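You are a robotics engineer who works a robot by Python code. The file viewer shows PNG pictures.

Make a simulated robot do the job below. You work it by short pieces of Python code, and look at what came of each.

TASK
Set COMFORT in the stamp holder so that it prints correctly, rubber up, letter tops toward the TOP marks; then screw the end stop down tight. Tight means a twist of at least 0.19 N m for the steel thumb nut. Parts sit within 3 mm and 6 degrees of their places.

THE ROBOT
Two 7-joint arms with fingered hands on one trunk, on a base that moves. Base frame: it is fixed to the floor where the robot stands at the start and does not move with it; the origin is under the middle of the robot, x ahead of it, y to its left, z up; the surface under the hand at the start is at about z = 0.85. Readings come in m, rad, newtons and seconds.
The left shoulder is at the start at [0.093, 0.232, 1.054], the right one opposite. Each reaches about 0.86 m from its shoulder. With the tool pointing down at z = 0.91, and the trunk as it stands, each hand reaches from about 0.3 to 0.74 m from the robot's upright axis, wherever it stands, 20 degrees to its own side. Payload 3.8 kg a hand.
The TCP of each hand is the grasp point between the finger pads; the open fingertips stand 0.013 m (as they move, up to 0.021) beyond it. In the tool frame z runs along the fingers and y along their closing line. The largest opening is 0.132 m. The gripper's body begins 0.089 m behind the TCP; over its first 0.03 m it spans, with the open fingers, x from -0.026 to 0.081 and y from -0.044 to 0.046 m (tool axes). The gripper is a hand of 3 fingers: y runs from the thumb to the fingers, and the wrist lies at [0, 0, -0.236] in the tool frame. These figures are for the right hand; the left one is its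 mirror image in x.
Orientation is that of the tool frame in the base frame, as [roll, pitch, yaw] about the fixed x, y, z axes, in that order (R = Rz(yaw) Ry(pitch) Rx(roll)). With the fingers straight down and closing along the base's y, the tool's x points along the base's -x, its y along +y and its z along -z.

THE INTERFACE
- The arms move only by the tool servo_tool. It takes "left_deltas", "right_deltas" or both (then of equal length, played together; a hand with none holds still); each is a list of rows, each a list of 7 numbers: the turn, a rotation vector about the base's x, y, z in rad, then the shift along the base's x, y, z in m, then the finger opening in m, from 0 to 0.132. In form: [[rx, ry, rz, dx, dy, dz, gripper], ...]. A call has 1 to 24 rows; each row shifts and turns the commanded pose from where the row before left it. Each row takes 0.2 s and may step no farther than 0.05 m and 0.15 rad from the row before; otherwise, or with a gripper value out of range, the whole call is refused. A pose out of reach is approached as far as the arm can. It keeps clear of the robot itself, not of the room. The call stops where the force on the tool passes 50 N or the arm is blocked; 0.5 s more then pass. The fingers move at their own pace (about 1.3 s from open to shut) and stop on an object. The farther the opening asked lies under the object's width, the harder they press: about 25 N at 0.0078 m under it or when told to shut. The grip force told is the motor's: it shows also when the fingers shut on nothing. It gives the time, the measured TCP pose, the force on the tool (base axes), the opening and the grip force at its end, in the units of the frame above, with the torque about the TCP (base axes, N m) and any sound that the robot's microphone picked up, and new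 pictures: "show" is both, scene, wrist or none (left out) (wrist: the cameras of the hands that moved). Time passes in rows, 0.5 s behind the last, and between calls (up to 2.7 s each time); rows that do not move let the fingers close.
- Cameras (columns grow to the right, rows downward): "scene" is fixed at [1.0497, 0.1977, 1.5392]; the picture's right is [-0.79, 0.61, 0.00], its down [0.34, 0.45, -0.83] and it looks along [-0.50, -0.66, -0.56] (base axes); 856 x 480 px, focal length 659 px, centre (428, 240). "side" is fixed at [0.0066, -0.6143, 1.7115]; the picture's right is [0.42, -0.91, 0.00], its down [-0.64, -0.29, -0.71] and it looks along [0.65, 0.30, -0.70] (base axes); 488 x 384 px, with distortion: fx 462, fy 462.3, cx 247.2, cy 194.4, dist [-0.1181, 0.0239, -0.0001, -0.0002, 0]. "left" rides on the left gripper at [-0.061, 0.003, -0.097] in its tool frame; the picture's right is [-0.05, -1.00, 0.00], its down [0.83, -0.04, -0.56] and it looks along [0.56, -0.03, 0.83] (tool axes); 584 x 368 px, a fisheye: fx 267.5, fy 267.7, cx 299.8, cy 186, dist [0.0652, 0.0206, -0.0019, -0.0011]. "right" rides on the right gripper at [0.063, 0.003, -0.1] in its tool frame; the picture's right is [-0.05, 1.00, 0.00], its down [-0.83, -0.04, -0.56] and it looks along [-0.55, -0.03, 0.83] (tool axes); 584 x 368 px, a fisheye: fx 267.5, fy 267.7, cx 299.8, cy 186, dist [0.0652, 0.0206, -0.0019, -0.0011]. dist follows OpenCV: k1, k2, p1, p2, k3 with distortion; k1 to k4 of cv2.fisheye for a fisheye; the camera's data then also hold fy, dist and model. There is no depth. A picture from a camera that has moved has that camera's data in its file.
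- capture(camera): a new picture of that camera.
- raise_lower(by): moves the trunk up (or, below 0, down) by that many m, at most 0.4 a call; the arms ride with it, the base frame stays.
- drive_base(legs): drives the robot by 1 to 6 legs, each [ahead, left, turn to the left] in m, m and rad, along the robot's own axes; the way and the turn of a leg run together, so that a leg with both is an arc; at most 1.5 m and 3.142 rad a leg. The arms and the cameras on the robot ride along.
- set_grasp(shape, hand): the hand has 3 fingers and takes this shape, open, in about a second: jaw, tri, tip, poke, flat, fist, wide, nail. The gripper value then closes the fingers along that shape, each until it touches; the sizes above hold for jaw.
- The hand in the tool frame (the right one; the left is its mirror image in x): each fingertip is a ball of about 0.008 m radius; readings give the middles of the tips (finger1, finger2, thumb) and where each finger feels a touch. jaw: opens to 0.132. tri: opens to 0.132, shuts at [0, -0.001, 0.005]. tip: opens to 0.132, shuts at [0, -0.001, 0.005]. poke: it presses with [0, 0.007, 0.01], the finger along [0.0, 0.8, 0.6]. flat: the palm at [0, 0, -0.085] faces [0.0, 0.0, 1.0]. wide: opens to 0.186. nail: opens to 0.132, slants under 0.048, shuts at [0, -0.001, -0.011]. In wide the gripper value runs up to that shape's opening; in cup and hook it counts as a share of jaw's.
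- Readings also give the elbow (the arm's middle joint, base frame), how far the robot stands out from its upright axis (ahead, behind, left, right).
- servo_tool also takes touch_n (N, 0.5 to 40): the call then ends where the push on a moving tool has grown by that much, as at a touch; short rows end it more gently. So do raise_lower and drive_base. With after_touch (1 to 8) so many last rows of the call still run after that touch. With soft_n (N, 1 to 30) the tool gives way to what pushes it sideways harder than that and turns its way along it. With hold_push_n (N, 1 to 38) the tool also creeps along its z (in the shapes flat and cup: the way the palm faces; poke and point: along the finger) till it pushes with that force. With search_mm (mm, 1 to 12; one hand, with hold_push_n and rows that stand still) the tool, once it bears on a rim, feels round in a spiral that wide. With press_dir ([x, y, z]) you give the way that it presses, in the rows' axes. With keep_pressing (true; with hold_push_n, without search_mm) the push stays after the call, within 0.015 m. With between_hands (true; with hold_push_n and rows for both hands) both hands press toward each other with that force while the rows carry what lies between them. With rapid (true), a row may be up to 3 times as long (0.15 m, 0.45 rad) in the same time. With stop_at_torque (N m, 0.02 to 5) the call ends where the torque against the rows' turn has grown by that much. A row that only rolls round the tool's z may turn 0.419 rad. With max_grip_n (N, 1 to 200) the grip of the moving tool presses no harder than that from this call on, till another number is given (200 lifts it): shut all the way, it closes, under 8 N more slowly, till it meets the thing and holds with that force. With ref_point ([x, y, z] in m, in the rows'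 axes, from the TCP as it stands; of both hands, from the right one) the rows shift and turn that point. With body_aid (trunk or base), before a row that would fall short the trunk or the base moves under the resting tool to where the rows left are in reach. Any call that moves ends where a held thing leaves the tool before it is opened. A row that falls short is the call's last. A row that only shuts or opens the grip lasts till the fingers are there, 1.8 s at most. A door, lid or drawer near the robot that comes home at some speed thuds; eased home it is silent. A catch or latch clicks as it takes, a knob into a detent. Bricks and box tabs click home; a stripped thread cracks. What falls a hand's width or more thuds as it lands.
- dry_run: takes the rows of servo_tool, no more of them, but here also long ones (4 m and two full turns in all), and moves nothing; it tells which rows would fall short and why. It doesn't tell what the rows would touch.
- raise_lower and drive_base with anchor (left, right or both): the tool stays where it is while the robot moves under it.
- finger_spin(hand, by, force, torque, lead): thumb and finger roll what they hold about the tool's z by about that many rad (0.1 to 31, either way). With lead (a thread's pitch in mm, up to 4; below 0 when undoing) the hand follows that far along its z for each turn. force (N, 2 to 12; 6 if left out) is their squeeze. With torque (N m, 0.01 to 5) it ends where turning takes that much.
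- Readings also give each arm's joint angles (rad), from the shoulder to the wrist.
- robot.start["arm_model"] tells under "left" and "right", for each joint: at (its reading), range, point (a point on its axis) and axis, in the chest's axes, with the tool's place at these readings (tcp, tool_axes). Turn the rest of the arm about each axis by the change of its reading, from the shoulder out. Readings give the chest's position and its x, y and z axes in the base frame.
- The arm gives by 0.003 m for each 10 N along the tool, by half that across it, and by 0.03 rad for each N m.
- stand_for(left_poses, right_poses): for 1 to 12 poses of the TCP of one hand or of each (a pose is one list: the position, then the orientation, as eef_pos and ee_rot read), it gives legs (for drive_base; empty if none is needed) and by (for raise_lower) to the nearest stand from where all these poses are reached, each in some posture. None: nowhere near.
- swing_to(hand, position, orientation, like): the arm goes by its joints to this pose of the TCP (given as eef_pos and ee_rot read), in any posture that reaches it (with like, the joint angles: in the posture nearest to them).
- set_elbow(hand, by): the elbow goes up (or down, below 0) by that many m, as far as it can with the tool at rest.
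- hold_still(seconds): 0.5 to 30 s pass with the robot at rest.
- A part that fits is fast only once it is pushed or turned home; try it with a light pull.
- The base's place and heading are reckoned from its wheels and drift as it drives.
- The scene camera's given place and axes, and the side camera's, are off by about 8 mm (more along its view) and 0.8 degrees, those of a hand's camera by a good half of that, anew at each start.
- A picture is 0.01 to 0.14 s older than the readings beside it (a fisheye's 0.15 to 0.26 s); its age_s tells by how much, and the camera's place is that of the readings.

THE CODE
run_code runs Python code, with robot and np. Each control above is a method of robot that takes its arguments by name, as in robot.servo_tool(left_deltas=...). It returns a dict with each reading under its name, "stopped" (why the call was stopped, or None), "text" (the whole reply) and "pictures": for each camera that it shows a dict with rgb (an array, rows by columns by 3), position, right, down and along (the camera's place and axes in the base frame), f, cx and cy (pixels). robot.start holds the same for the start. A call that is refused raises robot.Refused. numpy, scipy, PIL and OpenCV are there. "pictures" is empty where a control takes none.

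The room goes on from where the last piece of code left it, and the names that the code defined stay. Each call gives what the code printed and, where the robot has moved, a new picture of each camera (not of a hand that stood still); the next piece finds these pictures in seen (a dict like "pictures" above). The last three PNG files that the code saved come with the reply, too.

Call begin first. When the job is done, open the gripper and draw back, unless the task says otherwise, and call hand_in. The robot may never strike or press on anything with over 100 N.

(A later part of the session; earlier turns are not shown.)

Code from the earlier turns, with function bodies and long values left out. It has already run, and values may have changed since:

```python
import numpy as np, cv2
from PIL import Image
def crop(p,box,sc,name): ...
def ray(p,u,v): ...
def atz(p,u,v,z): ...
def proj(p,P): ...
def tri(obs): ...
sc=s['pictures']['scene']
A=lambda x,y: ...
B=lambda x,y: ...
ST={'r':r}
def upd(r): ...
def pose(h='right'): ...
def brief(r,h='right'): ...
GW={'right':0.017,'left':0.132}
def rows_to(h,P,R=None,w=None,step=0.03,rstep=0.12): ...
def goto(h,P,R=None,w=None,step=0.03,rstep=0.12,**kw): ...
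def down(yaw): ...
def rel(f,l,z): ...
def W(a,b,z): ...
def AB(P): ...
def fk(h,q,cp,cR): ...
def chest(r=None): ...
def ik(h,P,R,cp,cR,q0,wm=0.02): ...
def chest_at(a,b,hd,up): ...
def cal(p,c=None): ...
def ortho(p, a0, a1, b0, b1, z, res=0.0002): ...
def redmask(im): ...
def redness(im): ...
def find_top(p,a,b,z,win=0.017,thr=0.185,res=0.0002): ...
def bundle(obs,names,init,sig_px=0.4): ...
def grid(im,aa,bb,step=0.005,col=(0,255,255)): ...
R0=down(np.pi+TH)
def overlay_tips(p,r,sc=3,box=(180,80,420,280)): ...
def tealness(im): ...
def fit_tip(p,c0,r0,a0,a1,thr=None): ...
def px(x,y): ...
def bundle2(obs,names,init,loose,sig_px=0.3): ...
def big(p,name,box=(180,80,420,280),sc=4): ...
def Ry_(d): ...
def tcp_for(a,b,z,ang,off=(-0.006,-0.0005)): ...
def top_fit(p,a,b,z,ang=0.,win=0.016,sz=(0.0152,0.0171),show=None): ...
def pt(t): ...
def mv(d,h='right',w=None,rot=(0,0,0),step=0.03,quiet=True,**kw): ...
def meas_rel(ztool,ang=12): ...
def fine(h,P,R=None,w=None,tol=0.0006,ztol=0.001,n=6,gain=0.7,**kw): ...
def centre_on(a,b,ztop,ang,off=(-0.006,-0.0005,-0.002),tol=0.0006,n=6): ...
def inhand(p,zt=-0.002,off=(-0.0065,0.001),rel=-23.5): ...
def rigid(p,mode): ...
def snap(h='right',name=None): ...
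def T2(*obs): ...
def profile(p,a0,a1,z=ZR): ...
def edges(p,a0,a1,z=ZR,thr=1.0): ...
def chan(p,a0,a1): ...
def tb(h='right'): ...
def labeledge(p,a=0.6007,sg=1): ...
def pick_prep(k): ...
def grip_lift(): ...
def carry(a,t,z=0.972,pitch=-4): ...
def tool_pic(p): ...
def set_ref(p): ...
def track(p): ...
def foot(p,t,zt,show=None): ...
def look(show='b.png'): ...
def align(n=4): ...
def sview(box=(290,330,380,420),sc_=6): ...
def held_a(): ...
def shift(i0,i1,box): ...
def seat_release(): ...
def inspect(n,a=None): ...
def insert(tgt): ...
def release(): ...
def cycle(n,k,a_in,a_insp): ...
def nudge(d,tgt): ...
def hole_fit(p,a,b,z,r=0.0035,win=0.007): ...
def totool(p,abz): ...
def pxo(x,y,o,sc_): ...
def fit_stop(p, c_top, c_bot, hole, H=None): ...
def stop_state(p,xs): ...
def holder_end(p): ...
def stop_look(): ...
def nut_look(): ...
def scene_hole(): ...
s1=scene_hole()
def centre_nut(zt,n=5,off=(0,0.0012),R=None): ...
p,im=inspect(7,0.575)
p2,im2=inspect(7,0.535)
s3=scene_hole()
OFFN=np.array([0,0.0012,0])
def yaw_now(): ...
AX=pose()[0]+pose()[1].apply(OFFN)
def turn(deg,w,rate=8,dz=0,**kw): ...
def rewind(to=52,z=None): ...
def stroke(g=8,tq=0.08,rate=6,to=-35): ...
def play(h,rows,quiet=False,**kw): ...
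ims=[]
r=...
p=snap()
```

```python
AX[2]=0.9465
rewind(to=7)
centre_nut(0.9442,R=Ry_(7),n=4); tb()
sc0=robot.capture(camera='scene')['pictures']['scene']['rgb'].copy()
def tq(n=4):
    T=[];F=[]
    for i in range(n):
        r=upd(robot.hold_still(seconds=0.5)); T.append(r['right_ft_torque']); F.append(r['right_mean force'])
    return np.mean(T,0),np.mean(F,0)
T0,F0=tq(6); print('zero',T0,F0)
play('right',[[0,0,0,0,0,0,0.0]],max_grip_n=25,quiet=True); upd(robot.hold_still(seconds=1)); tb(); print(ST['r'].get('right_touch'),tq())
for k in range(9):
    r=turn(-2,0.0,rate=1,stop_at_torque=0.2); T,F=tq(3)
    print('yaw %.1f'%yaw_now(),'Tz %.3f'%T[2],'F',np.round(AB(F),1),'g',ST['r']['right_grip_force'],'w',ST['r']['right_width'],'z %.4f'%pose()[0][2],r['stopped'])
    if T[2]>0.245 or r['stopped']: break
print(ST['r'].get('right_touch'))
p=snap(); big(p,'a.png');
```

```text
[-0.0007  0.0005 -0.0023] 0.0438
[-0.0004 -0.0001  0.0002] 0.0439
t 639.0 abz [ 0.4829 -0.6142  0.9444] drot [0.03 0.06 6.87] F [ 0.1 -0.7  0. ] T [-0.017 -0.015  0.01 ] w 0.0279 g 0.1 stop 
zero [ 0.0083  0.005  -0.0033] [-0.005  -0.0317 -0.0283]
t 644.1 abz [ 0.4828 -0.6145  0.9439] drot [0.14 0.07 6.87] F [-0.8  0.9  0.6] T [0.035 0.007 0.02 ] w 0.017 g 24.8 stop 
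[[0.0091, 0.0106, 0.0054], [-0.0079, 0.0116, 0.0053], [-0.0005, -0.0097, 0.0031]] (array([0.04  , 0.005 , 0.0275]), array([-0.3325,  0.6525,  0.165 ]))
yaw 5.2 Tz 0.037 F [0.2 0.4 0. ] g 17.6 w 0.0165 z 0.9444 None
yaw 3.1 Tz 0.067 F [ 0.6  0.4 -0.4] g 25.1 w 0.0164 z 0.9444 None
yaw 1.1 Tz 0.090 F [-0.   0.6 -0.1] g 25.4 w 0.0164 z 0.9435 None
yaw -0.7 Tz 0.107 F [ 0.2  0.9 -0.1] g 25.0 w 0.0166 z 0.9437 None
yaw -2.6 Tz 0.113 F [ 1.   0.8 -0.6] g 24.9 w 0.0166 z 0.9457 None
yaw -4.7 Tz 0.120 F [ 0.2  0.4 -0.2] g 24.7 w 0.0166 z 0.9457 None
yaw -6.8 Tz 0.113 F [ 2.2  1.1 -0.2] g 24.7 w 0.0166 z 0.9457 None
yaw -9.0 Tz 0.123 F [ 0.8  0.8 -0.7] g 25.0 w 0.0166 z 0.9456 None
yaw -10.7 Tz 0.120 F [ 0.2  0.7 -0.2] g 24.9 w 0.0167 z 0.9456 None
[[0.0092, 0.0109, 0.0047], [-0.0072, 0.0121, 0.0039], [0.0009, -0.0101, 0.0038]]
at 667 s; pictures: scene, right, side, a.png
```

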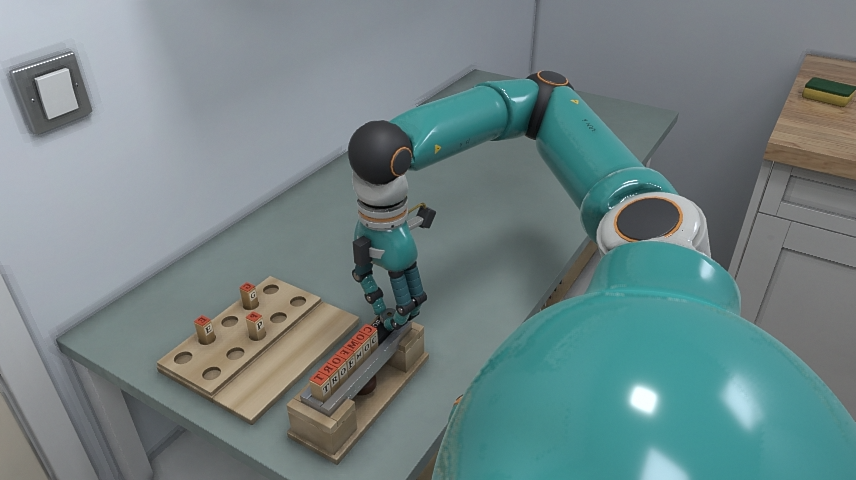

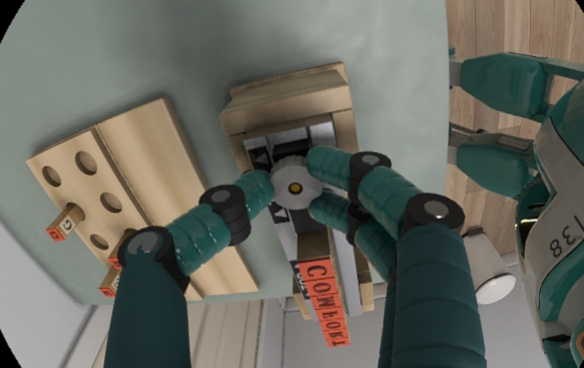

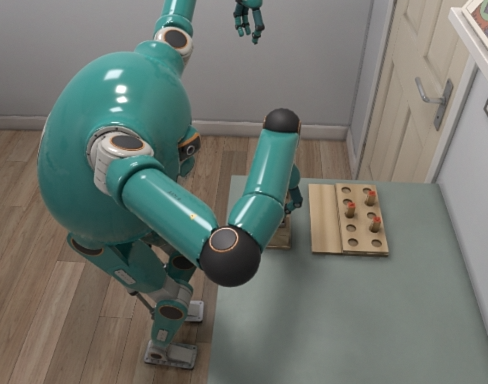

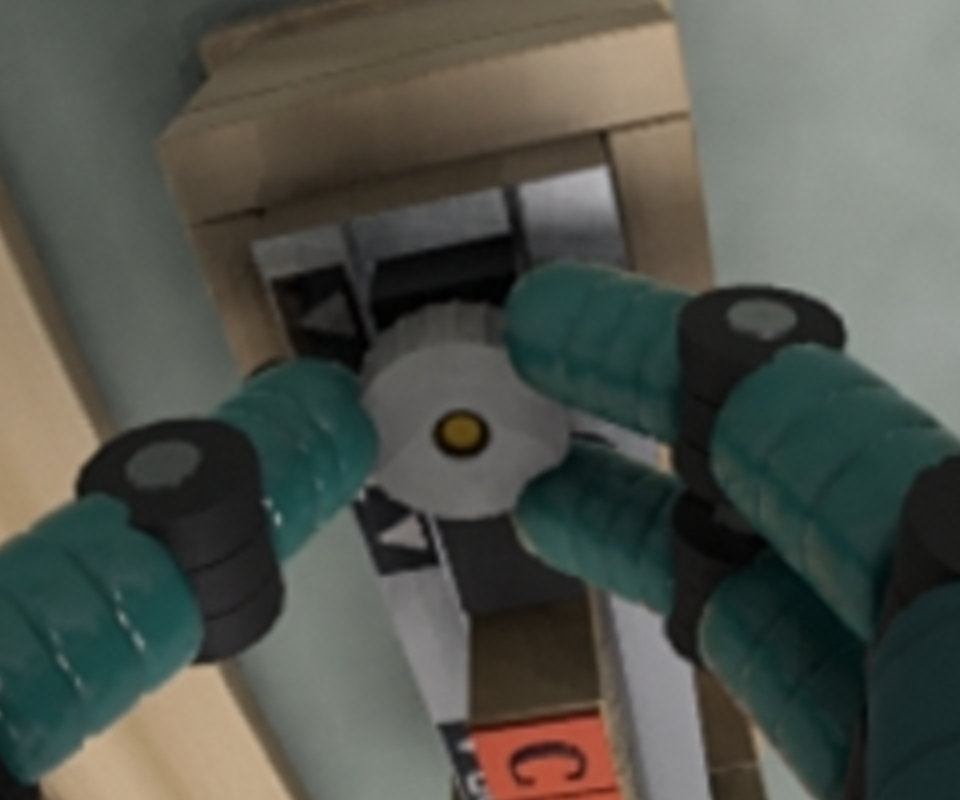

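```python
AX=pose()[0]+pose()[1].apply(OFFN); AX[2]=0.9458
rewind(to=24); tb()
play('right',[[0,0,0,0,0,0,0.0]],max_grip_n=30,quiet=True); upd(robot.hold_still(seconds=1)); tb(); print(ST['r'].get('right_touch'))
ims=[]
for k in range(11):
    r=turn(-4,0.0,rate=1.4,stop_at_torque=0.2); T,F=tq(3)
    print('yaw %.1f'%yaw_now(),'Tz %.3f'%T[2],'F',np.round(AB(F),1),'g',ST['r']['right_grip_force'],'w',ST['r']['right_width'],'z %.4f'%pose()[0][2],r['stopped'])
    ims.append(cv2.convertScaleAbs(big(snap(),None,(265,145,325,215),6),alpha=1.5))
    if T[2]>0.245 or r['stopped']: break
print(ST['r'].get('right_touch'))
while len(ims)%4: ims.append(ims[0]*0)
Image.fromarray(np.vstack([np.hstack(ims[i:i+4]) for i in range(0,len(ims),4)])).save('a.png')
sc1=robot.capture(camera='scene')['pictures']['scene']['rgb']
g=lambda im:cv2.cvtColor(im[375:470,280:365],cv2.COLOR_RGB2GRAY).astype(np.float32)
print('cradle shift px',cv2.phaseCorrelate(g(sc['rgb']),g(sc1)),cv2.phaseCorrelate(g(sc0),g(sc1)))
```

```text
t 670.6 abz [ 0.4821 -0.6155  0.9464] drot [ 0.13 -0.15 23.72] F [ 0.3 -0.2  0.5] T [0.01 0.05 0.01] w 0.0295 g 0.0 stop 
t 672.7 abz [ 0.4831 -0.6159  0.9463] drot [ 0.1  -0.04 23.66] F [-0.1 -0.7 -0.7] T [-0.051 -0.044  0.   ] w 0.0179 g 25.1 stop 
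[[0.0085, 0.0113, 0.0047], [-0.0081, 0.0124, 0.0054], [-0.0002, -0.0088, 0.0057]]
yaw 20.3 Tz 0.120 F [1.4 1.7 6.1] g 24.9 w 0.0156 z 0.9500 None
yaw 16.3 Tz 0.130 F [1.  1.9 7.1] g 25.3 w 0.0155 z 0.9500 None
yaw 12.3 Tz 0.153 F [-0.2  3.5 10. ] g 25.1 w 0.0155 z 0.9499 None
yaw 8.4 Tz 0.160 F [-1.   0.1  7. ] g 24.4 w 0.0154 z 0.9500 None
yaw 4.3 Tz 0.187 F [-1.8  1.8  7.2] g 25.1 w 0.0154 z 0.9500 None
yaw 0.5 Tz 0.200 F [-1.8  2.2  7.4] g 24.6 w 0.0154 z 0.9500 None
yaw -3.7 Tz 0.177 F [-1.9  2.5  7.2] g 25.1 w 0.0154 z 0.9500 None
yaw -7.3 Tz 0.203 F [-2.1  2.2  7.5] g 24.9 w 0.0154 z 0.9499 None
yaw -11.6 Tz 0.227 F [-1.6  2.1  7.1] g 24.9 w 0.0153 z 0.9499 None
yaw -15.4 Tz 0.220 F [-0.5  3.2  6.9] g 24.6 w 0.0153 z 0.9499 None
yaw -19.4 Tz 0.247 F [-0.7  0.4  6.6] g 25.1 w 0.0153 z 0.9500 None
[[0.0075, 0.011, 0.0107], [-0.0072, 0.011, 0.0095], [0.0014, -0.0109, 0.0099]]
cradle shift px ((0.032494181056712534, 0.16623120884182896), 0.8647913469208611) ((0.012488445836595474, -0.008838348111510186), 1.0338352962776467)
at 705 s; pictures: scene, right, side, a.png
```

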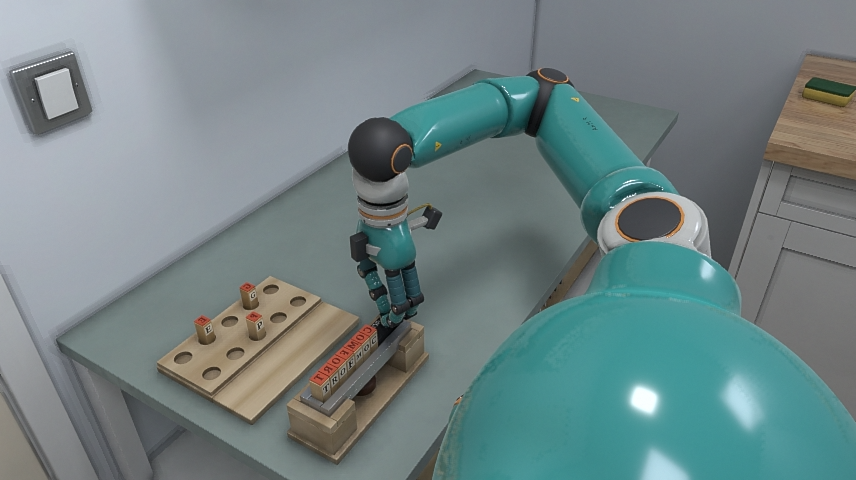

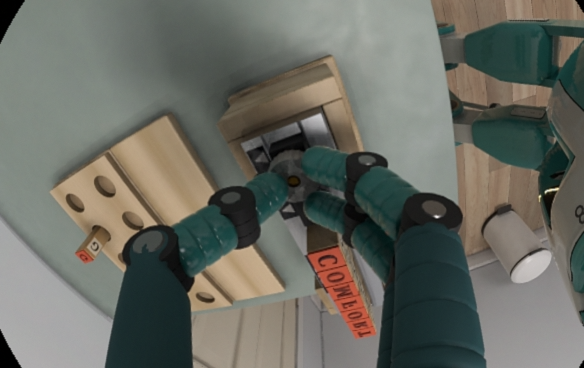

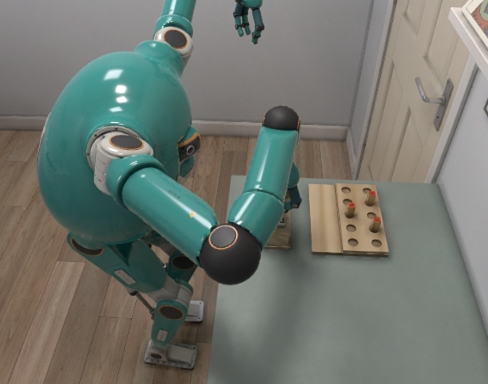

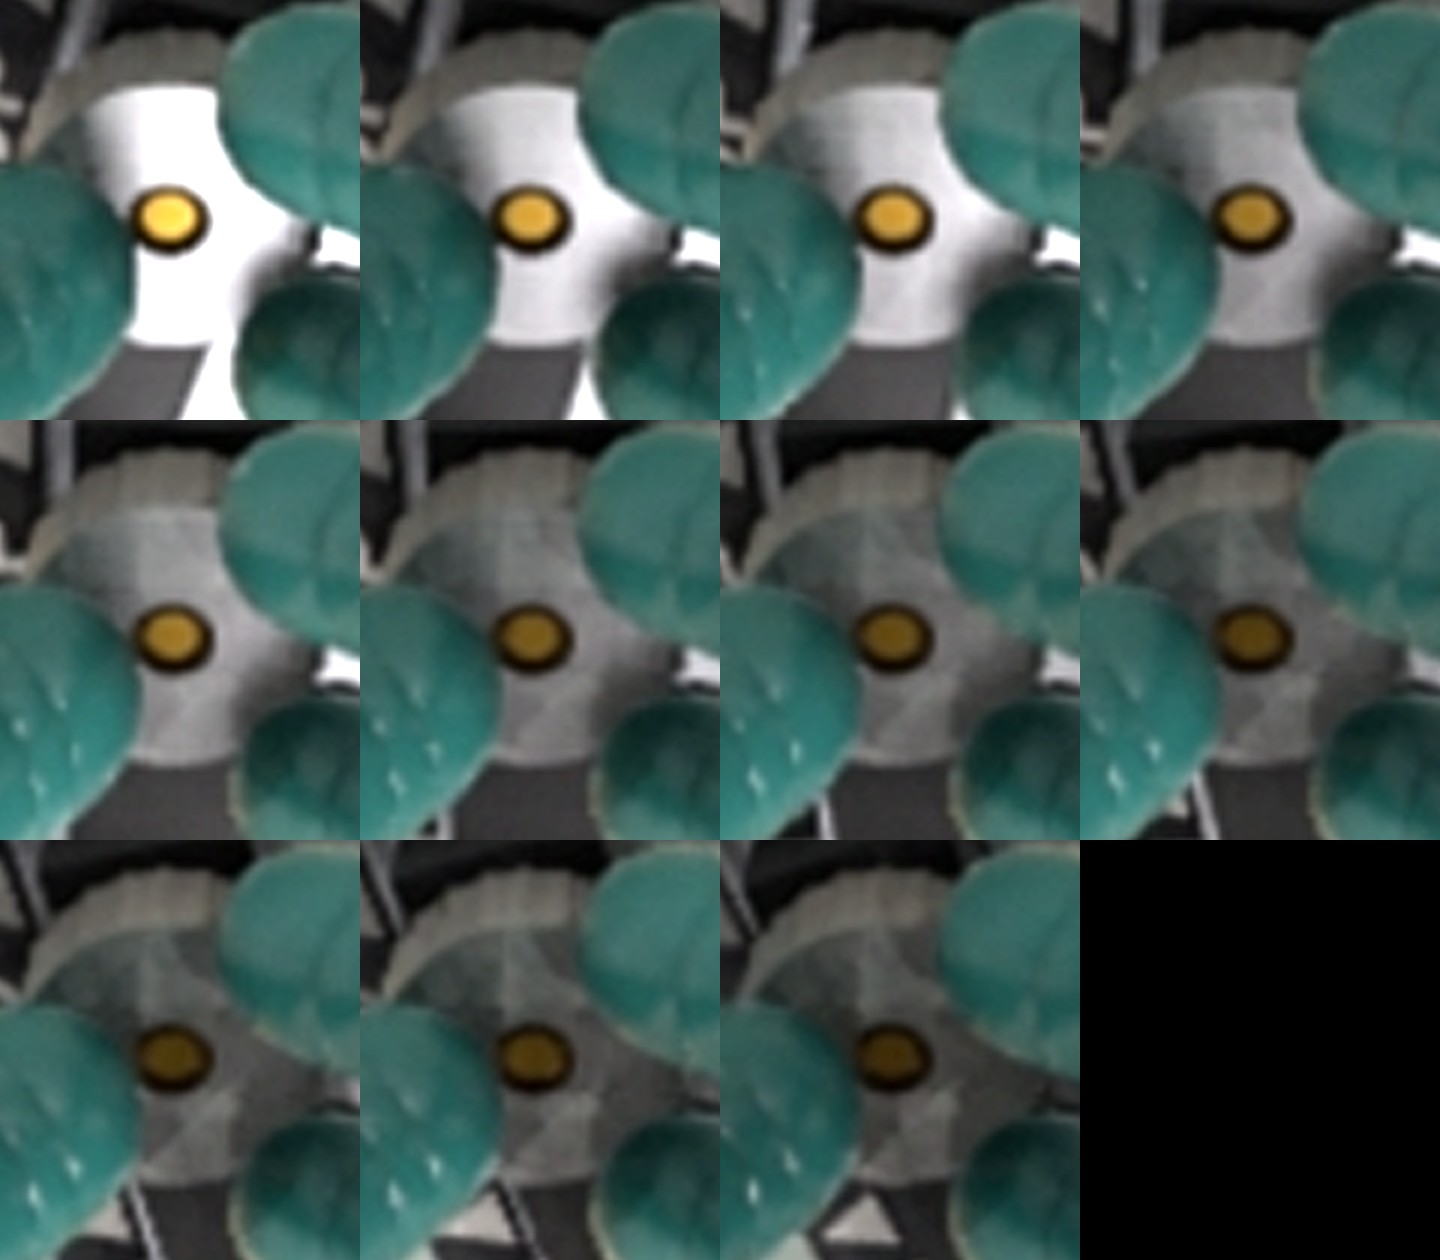

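```python
play('right',[[0,0,0,0,0,0,0.029]],quiet=True); tb()
AX[2]=0.948
rewind(to=7)
centre_nut(0.9435,R=Ry_(7),n=5); tb()
play('right',[[0,0,0,0,0,0,0.0]],max_grip_n=25,quiet=True); upd(robot.hold_still(seconds=1)); tb(); print(ST['r'].get('right_touch'))
ims=[cv2.convertScaleAbs(big(snap(),None,(265,145,325,215),6),alpha=1.5)]
for k in range(10):
    r=turn(-2.5,0.0,rate=1.25,stop_at_torque=0.25); T,F=tq(4)
    print('yaw %.1f'%yaw_now(),'Tz %.3f'%T[2],'F',np.round(AB(F),1),'g',ST['r']['right_grip_force'],'w',ST['r']['right_width'],'z %.4f'%pose()[0][2],r['stopped'])
    ims.append(cv2.convertScaleAbs(big(snap(),None,(265,145,325,215),6),alpha=1.5))
    if T[2]>0.255 or r['stopped']: break
print(ST['r'].get('right_touch'))
while len(ims)%4: ims.append(ims[0]*0)
Image.fromarray(np.vstack([np.hstack(ims[i:i+4]) for i in range(0,len(ims),4)])).save('a.png')
```

```text
t 706.4 abz [ 0.4824 -0.6149  0.9501] drot [ -0.43   0.07 -19.37] F [-0.2  0.4 -0.5] T [ 0.007 -0.035  0.02 ] w 0.0287 g 0.0 stop 
[-0.0001  0.0003 -0.0042] 0.0437
[ 0.0005  0.0007 -0.0022] 0.0439
[ 0.      0.0004 -0.0011] 0.0441
[-0.0001  0.0003  0.0003] 0.0439
t 713.2 abz [ 0.4817 -0.6151  0.9437] drot [-0.02 -0.23  7.33] F [ 0.6  0.1 -0.8] T [-0.026 -0.011  0.05 ] w 0.0284 g 0.1 stop 
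t 715.7 abz [ 0.4825 -0.6151  0.942 ] drot [ 0.05 -0.23  7.33] F [ 1.5 -1.2  0.4] T [0.029 0.042 0.05 ] w 0.0167 g 25.3 stop 
[[0.0075, 0.0125, 0.0047], [-0.0081, 0.0123, 0.0048], [0.001, -0.0095, 0.004]]
yaw 5.0 Tz 0.015 F [ 1.6 -2.1 -0. ] g 25.4 w 0.0167 z 0.9418 None
yaw 2.3 Tz 0.017 F [-0.4  0.3  0.3] g 17.2 w 0.0165 z 0.9425 None
yaw -0.3 Tz 0.050 F [-1.3 -0.3 -0. ] g 22.4 w 0.0156 z 0.9424 None
yaw -2.6 Tz 0.080 F [-1.1 -0.7  2.4] g 25.5 w 0.016 z 0.9416 None
yaw -5.0 Tz 0.110 F [-1.  -0.1  0.4] g 24.8 w 0.0161 z 0.9418 None
yaw -7.3 Tz 0.167 F [-1.  -0.2  0.2] g 24.9 w 0.0161 z 0.9418 None
yaw -9.9 Tz 0.208 F [-2.8 -1.1  0.2] g 25.0 w 0.0162 z 0.9421 None
yaw -12.0 Tz 0.245 F [-3.3  0.1  0.4] g 24.9 w 0.0162 z 0.9421 None
yaw -14.7 Tz 0.312 F [-4.5  0.7  1. ] g 24.9 w 0.016 z 0.9421 None
[[0.0065, 0.0107, 0.0039], [-0.0096, 0.0131, 0.0048], [-0.0006, -0.0087, 0.0042]]
at 746 s; pictures: scene, right, side, a.png
```

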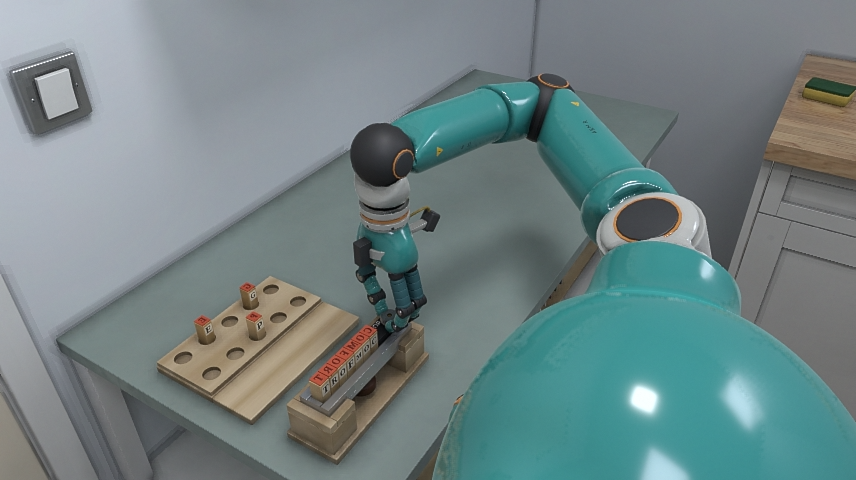

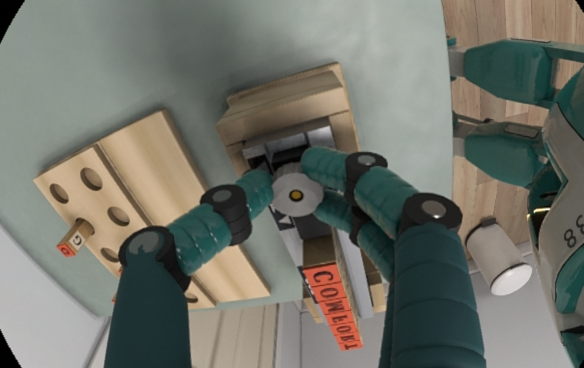

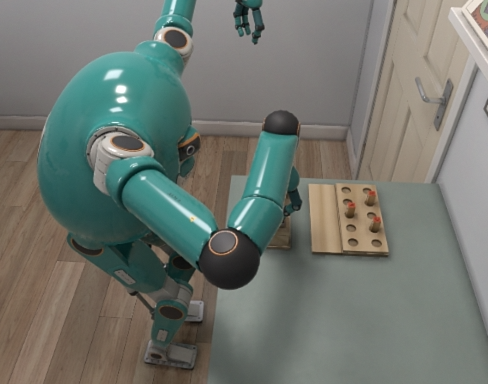

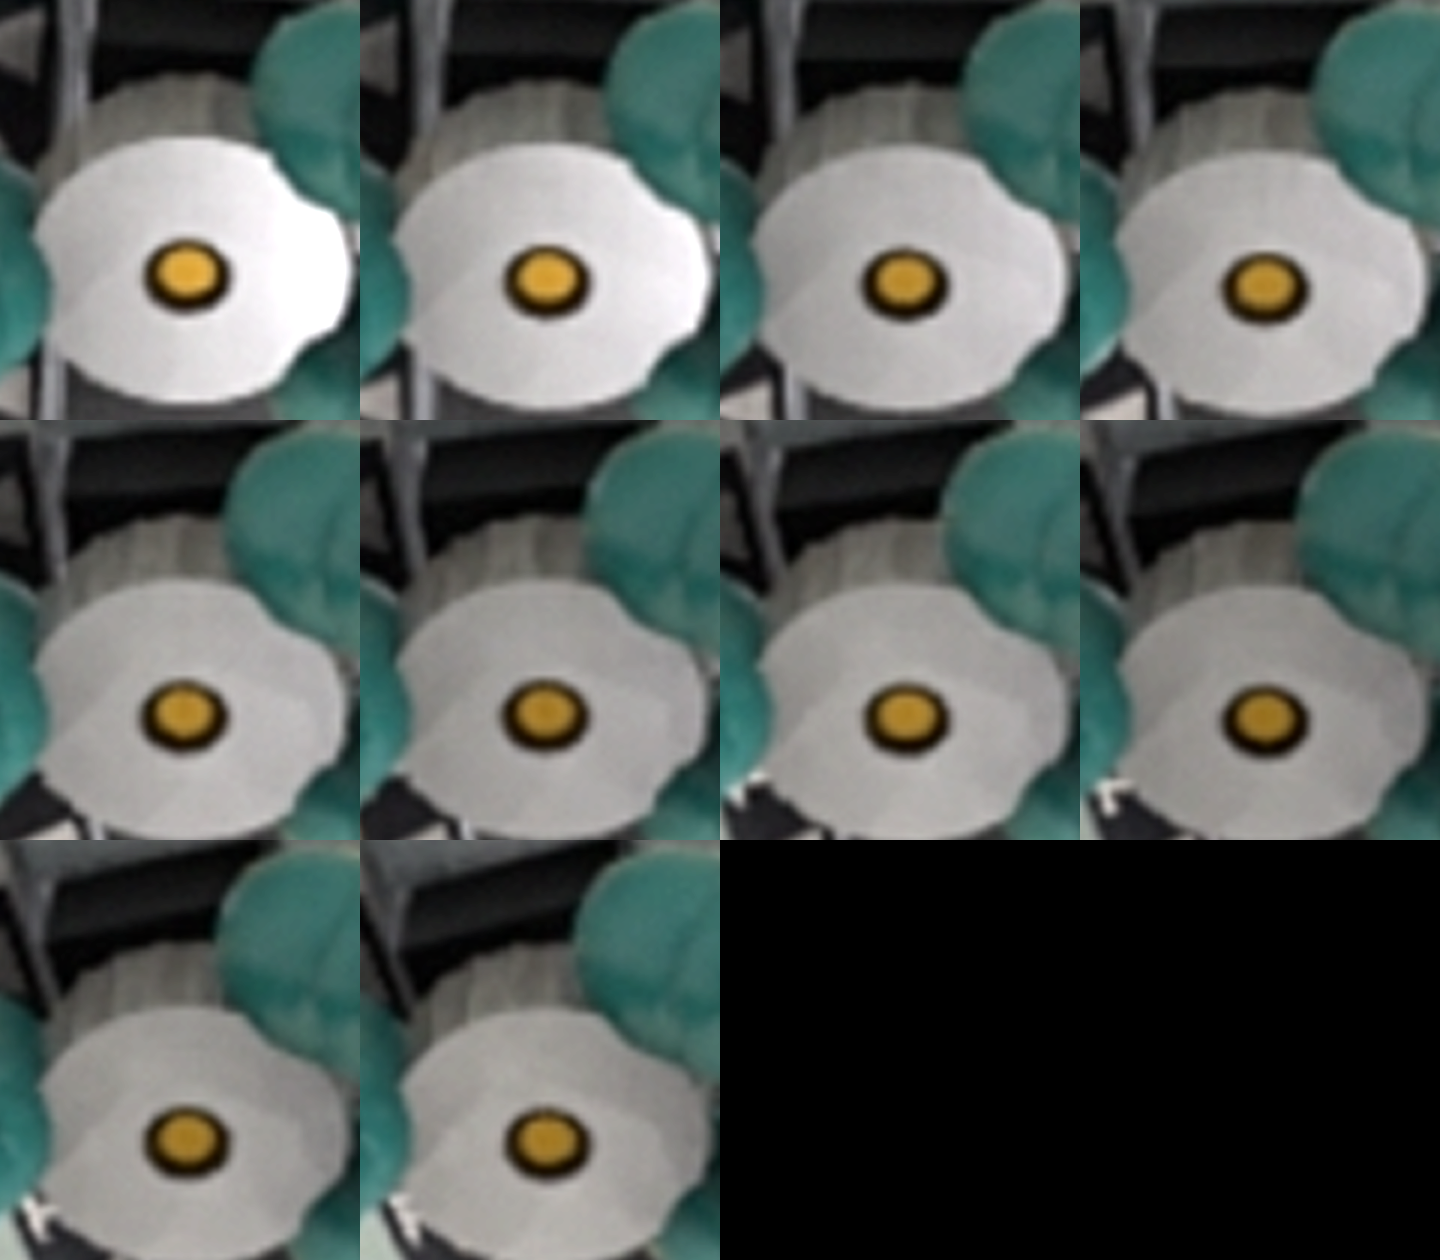

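```python
play('right',[[0,0,0,0,0,0,0.030]],quiet=True); tb()
mv((0,0,0.045),step=0.006,touch_n=5); tb()
p,im=inspect(7,0.535); p1,im1=inspect(7,0.60); 
print(holder_end(p))
Image.fromarray(np.vstack([im,im1])).save('a.png')
goto('right',W(0.54,-0.70,1.01),R0,0.06,quiet=True)
goto('right',W(0.545,-0.70,0.995),Ry_(90),0.132,quiet=True); p=snap()
big(p,'b.png',(150,120,450,300),4.0 and 4)
goto('right',W(0.45,-0.70,1.03),Ry_(0),0.132,quiet=True)
goto('right',W(0.33,-0.66,1.10),Ry_(0),0.132,quiet=True); tb()
crop(robot.capture(camera='scene')['pictures']['scene'],(140,250,450,480),4,'c.png')
```

```text
t 747.3 abz [ 0.4808 -0.6145  0.9421] drot [ -0.25  -0.32 -14.62] F [1.1 0.1 0.2] T [-0.004 -0.009 -0.01 ] w 0.0305 g 0.1 stop 
t 749.5 abz [ 0.4807 -0.6142  0.9868] drot [ -0.23  -0.14 -15.13] F [ 0.4  0.6 -0.1] T [ 0.009 -0.004 -0.01 ] w 0.0299 g 0.0 stop 
label off -0.000924999999999454 cam [ 0.4677 -0.6132  1.0868]
label off -0.0002499999999995284 cam [ 0.534  -0.6132  1.0841]
(np.float64(0.4620500000000014), np.float64(-0.6120500000000036), np.float64(0.04349999999999521), [np.float64(0.4619000000000014), np.float64(0.4622000000000014)])
t 762.2 abz [ 0.3297 -0.6609  1.0988] drot [ 0.38 -0.   -0.18] F [0.3 0.3 0.5] T [-0.011  0.026  0.01 ] w 0.13 g 0.1 stop
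at 762 s; pictures: scene, right, side, a.png, b.png, c.png
```

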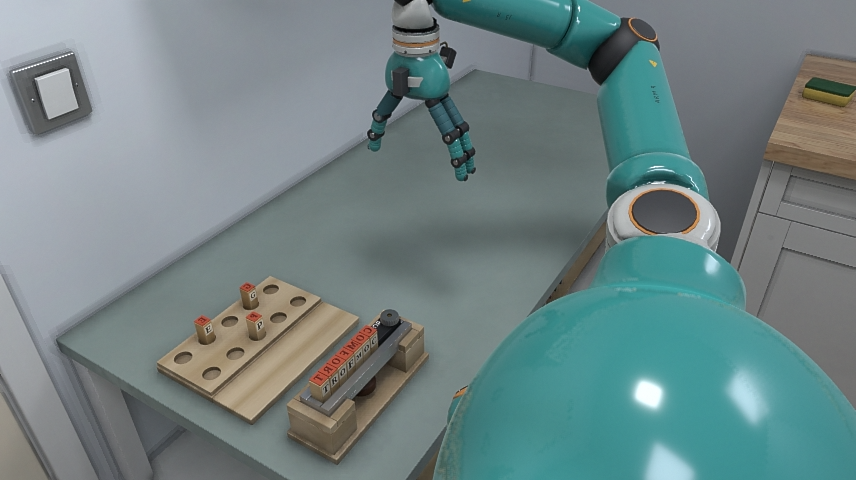

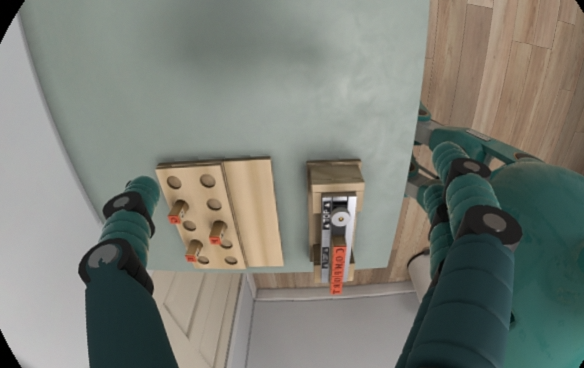

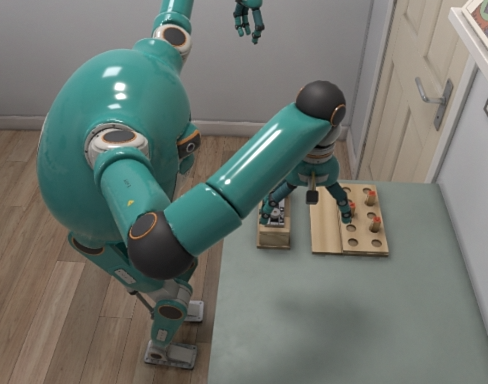

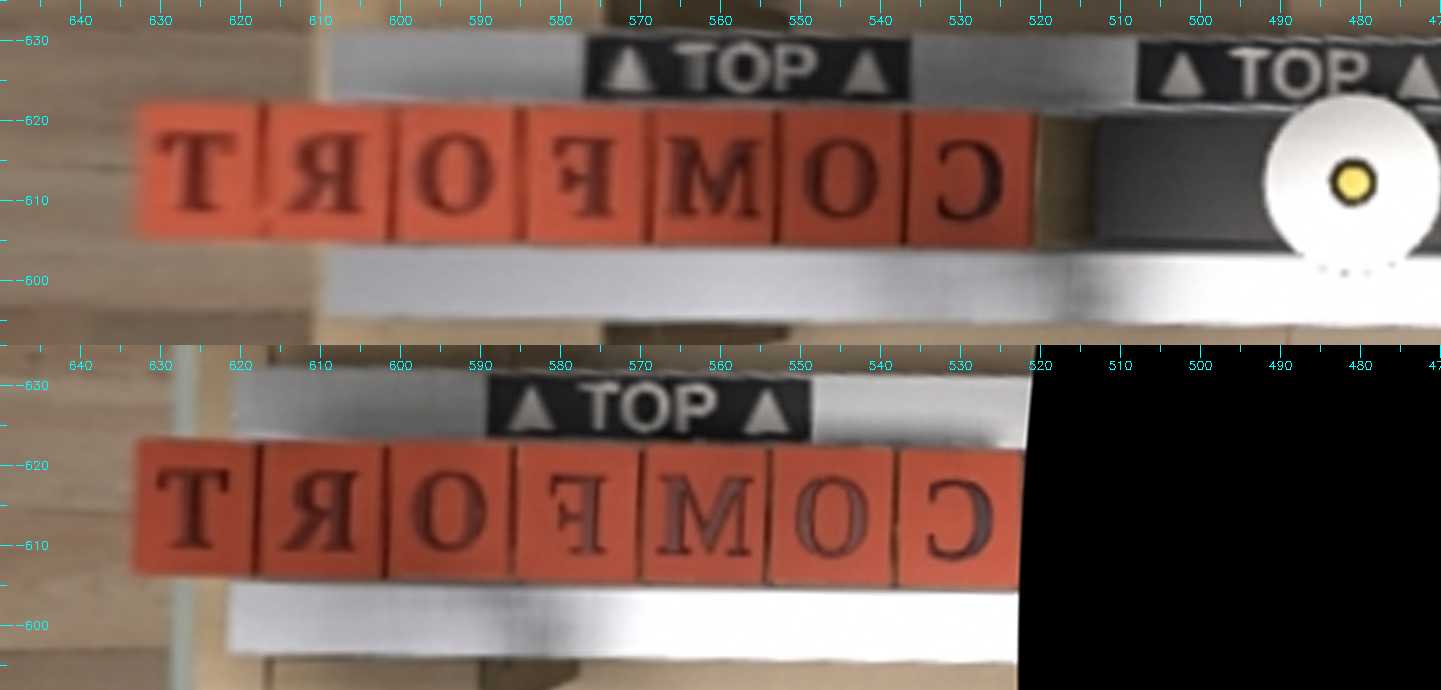

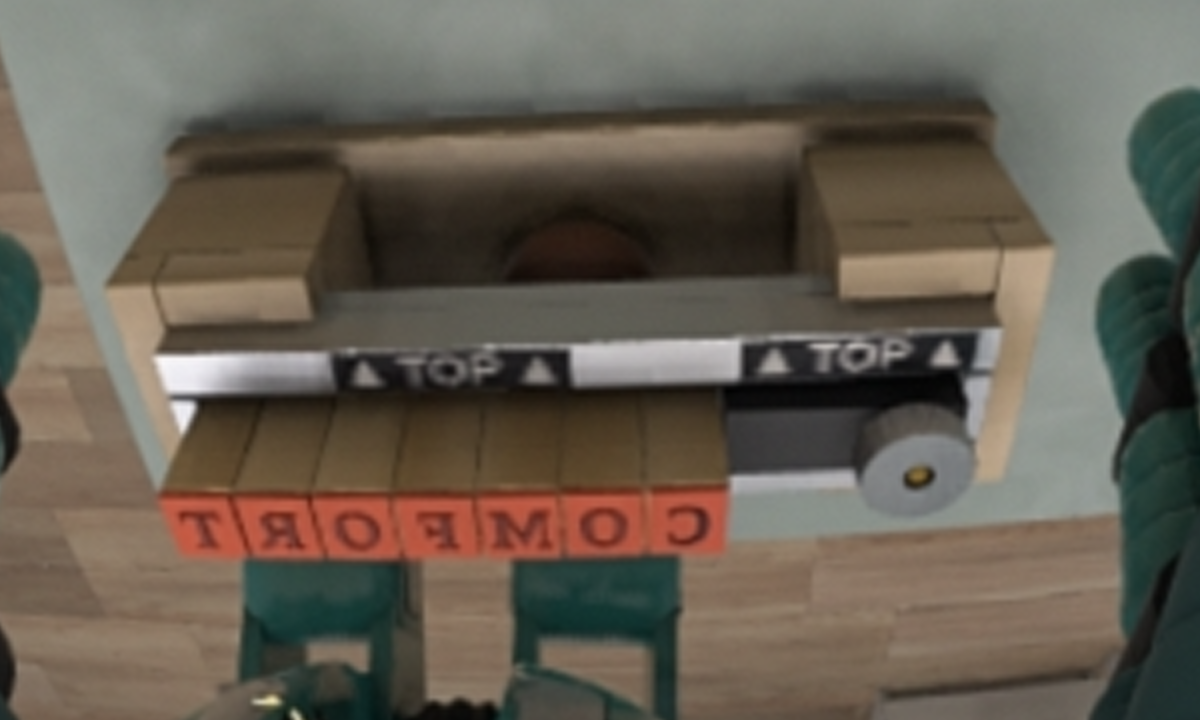

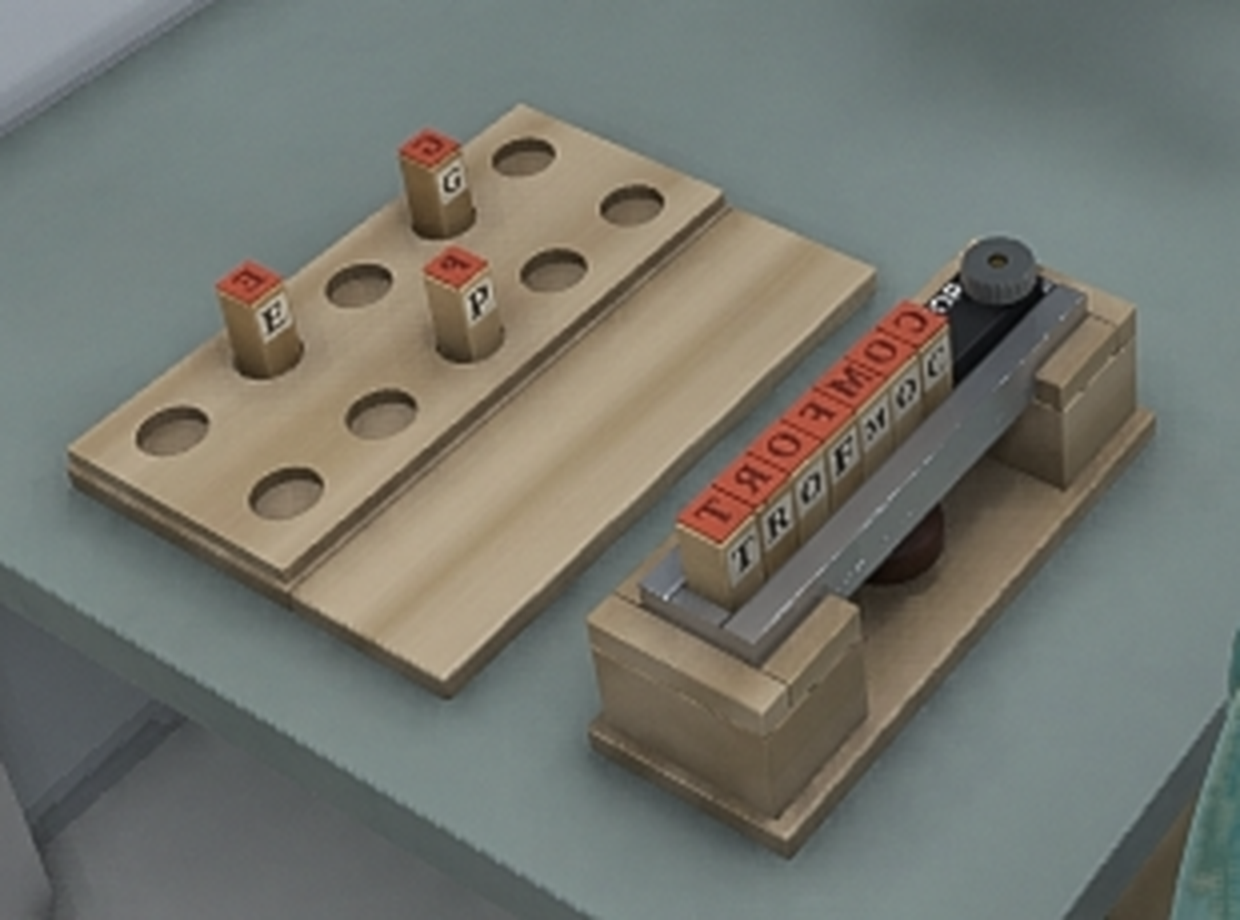

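Request:
hand_in()

```text
Handed in.
```

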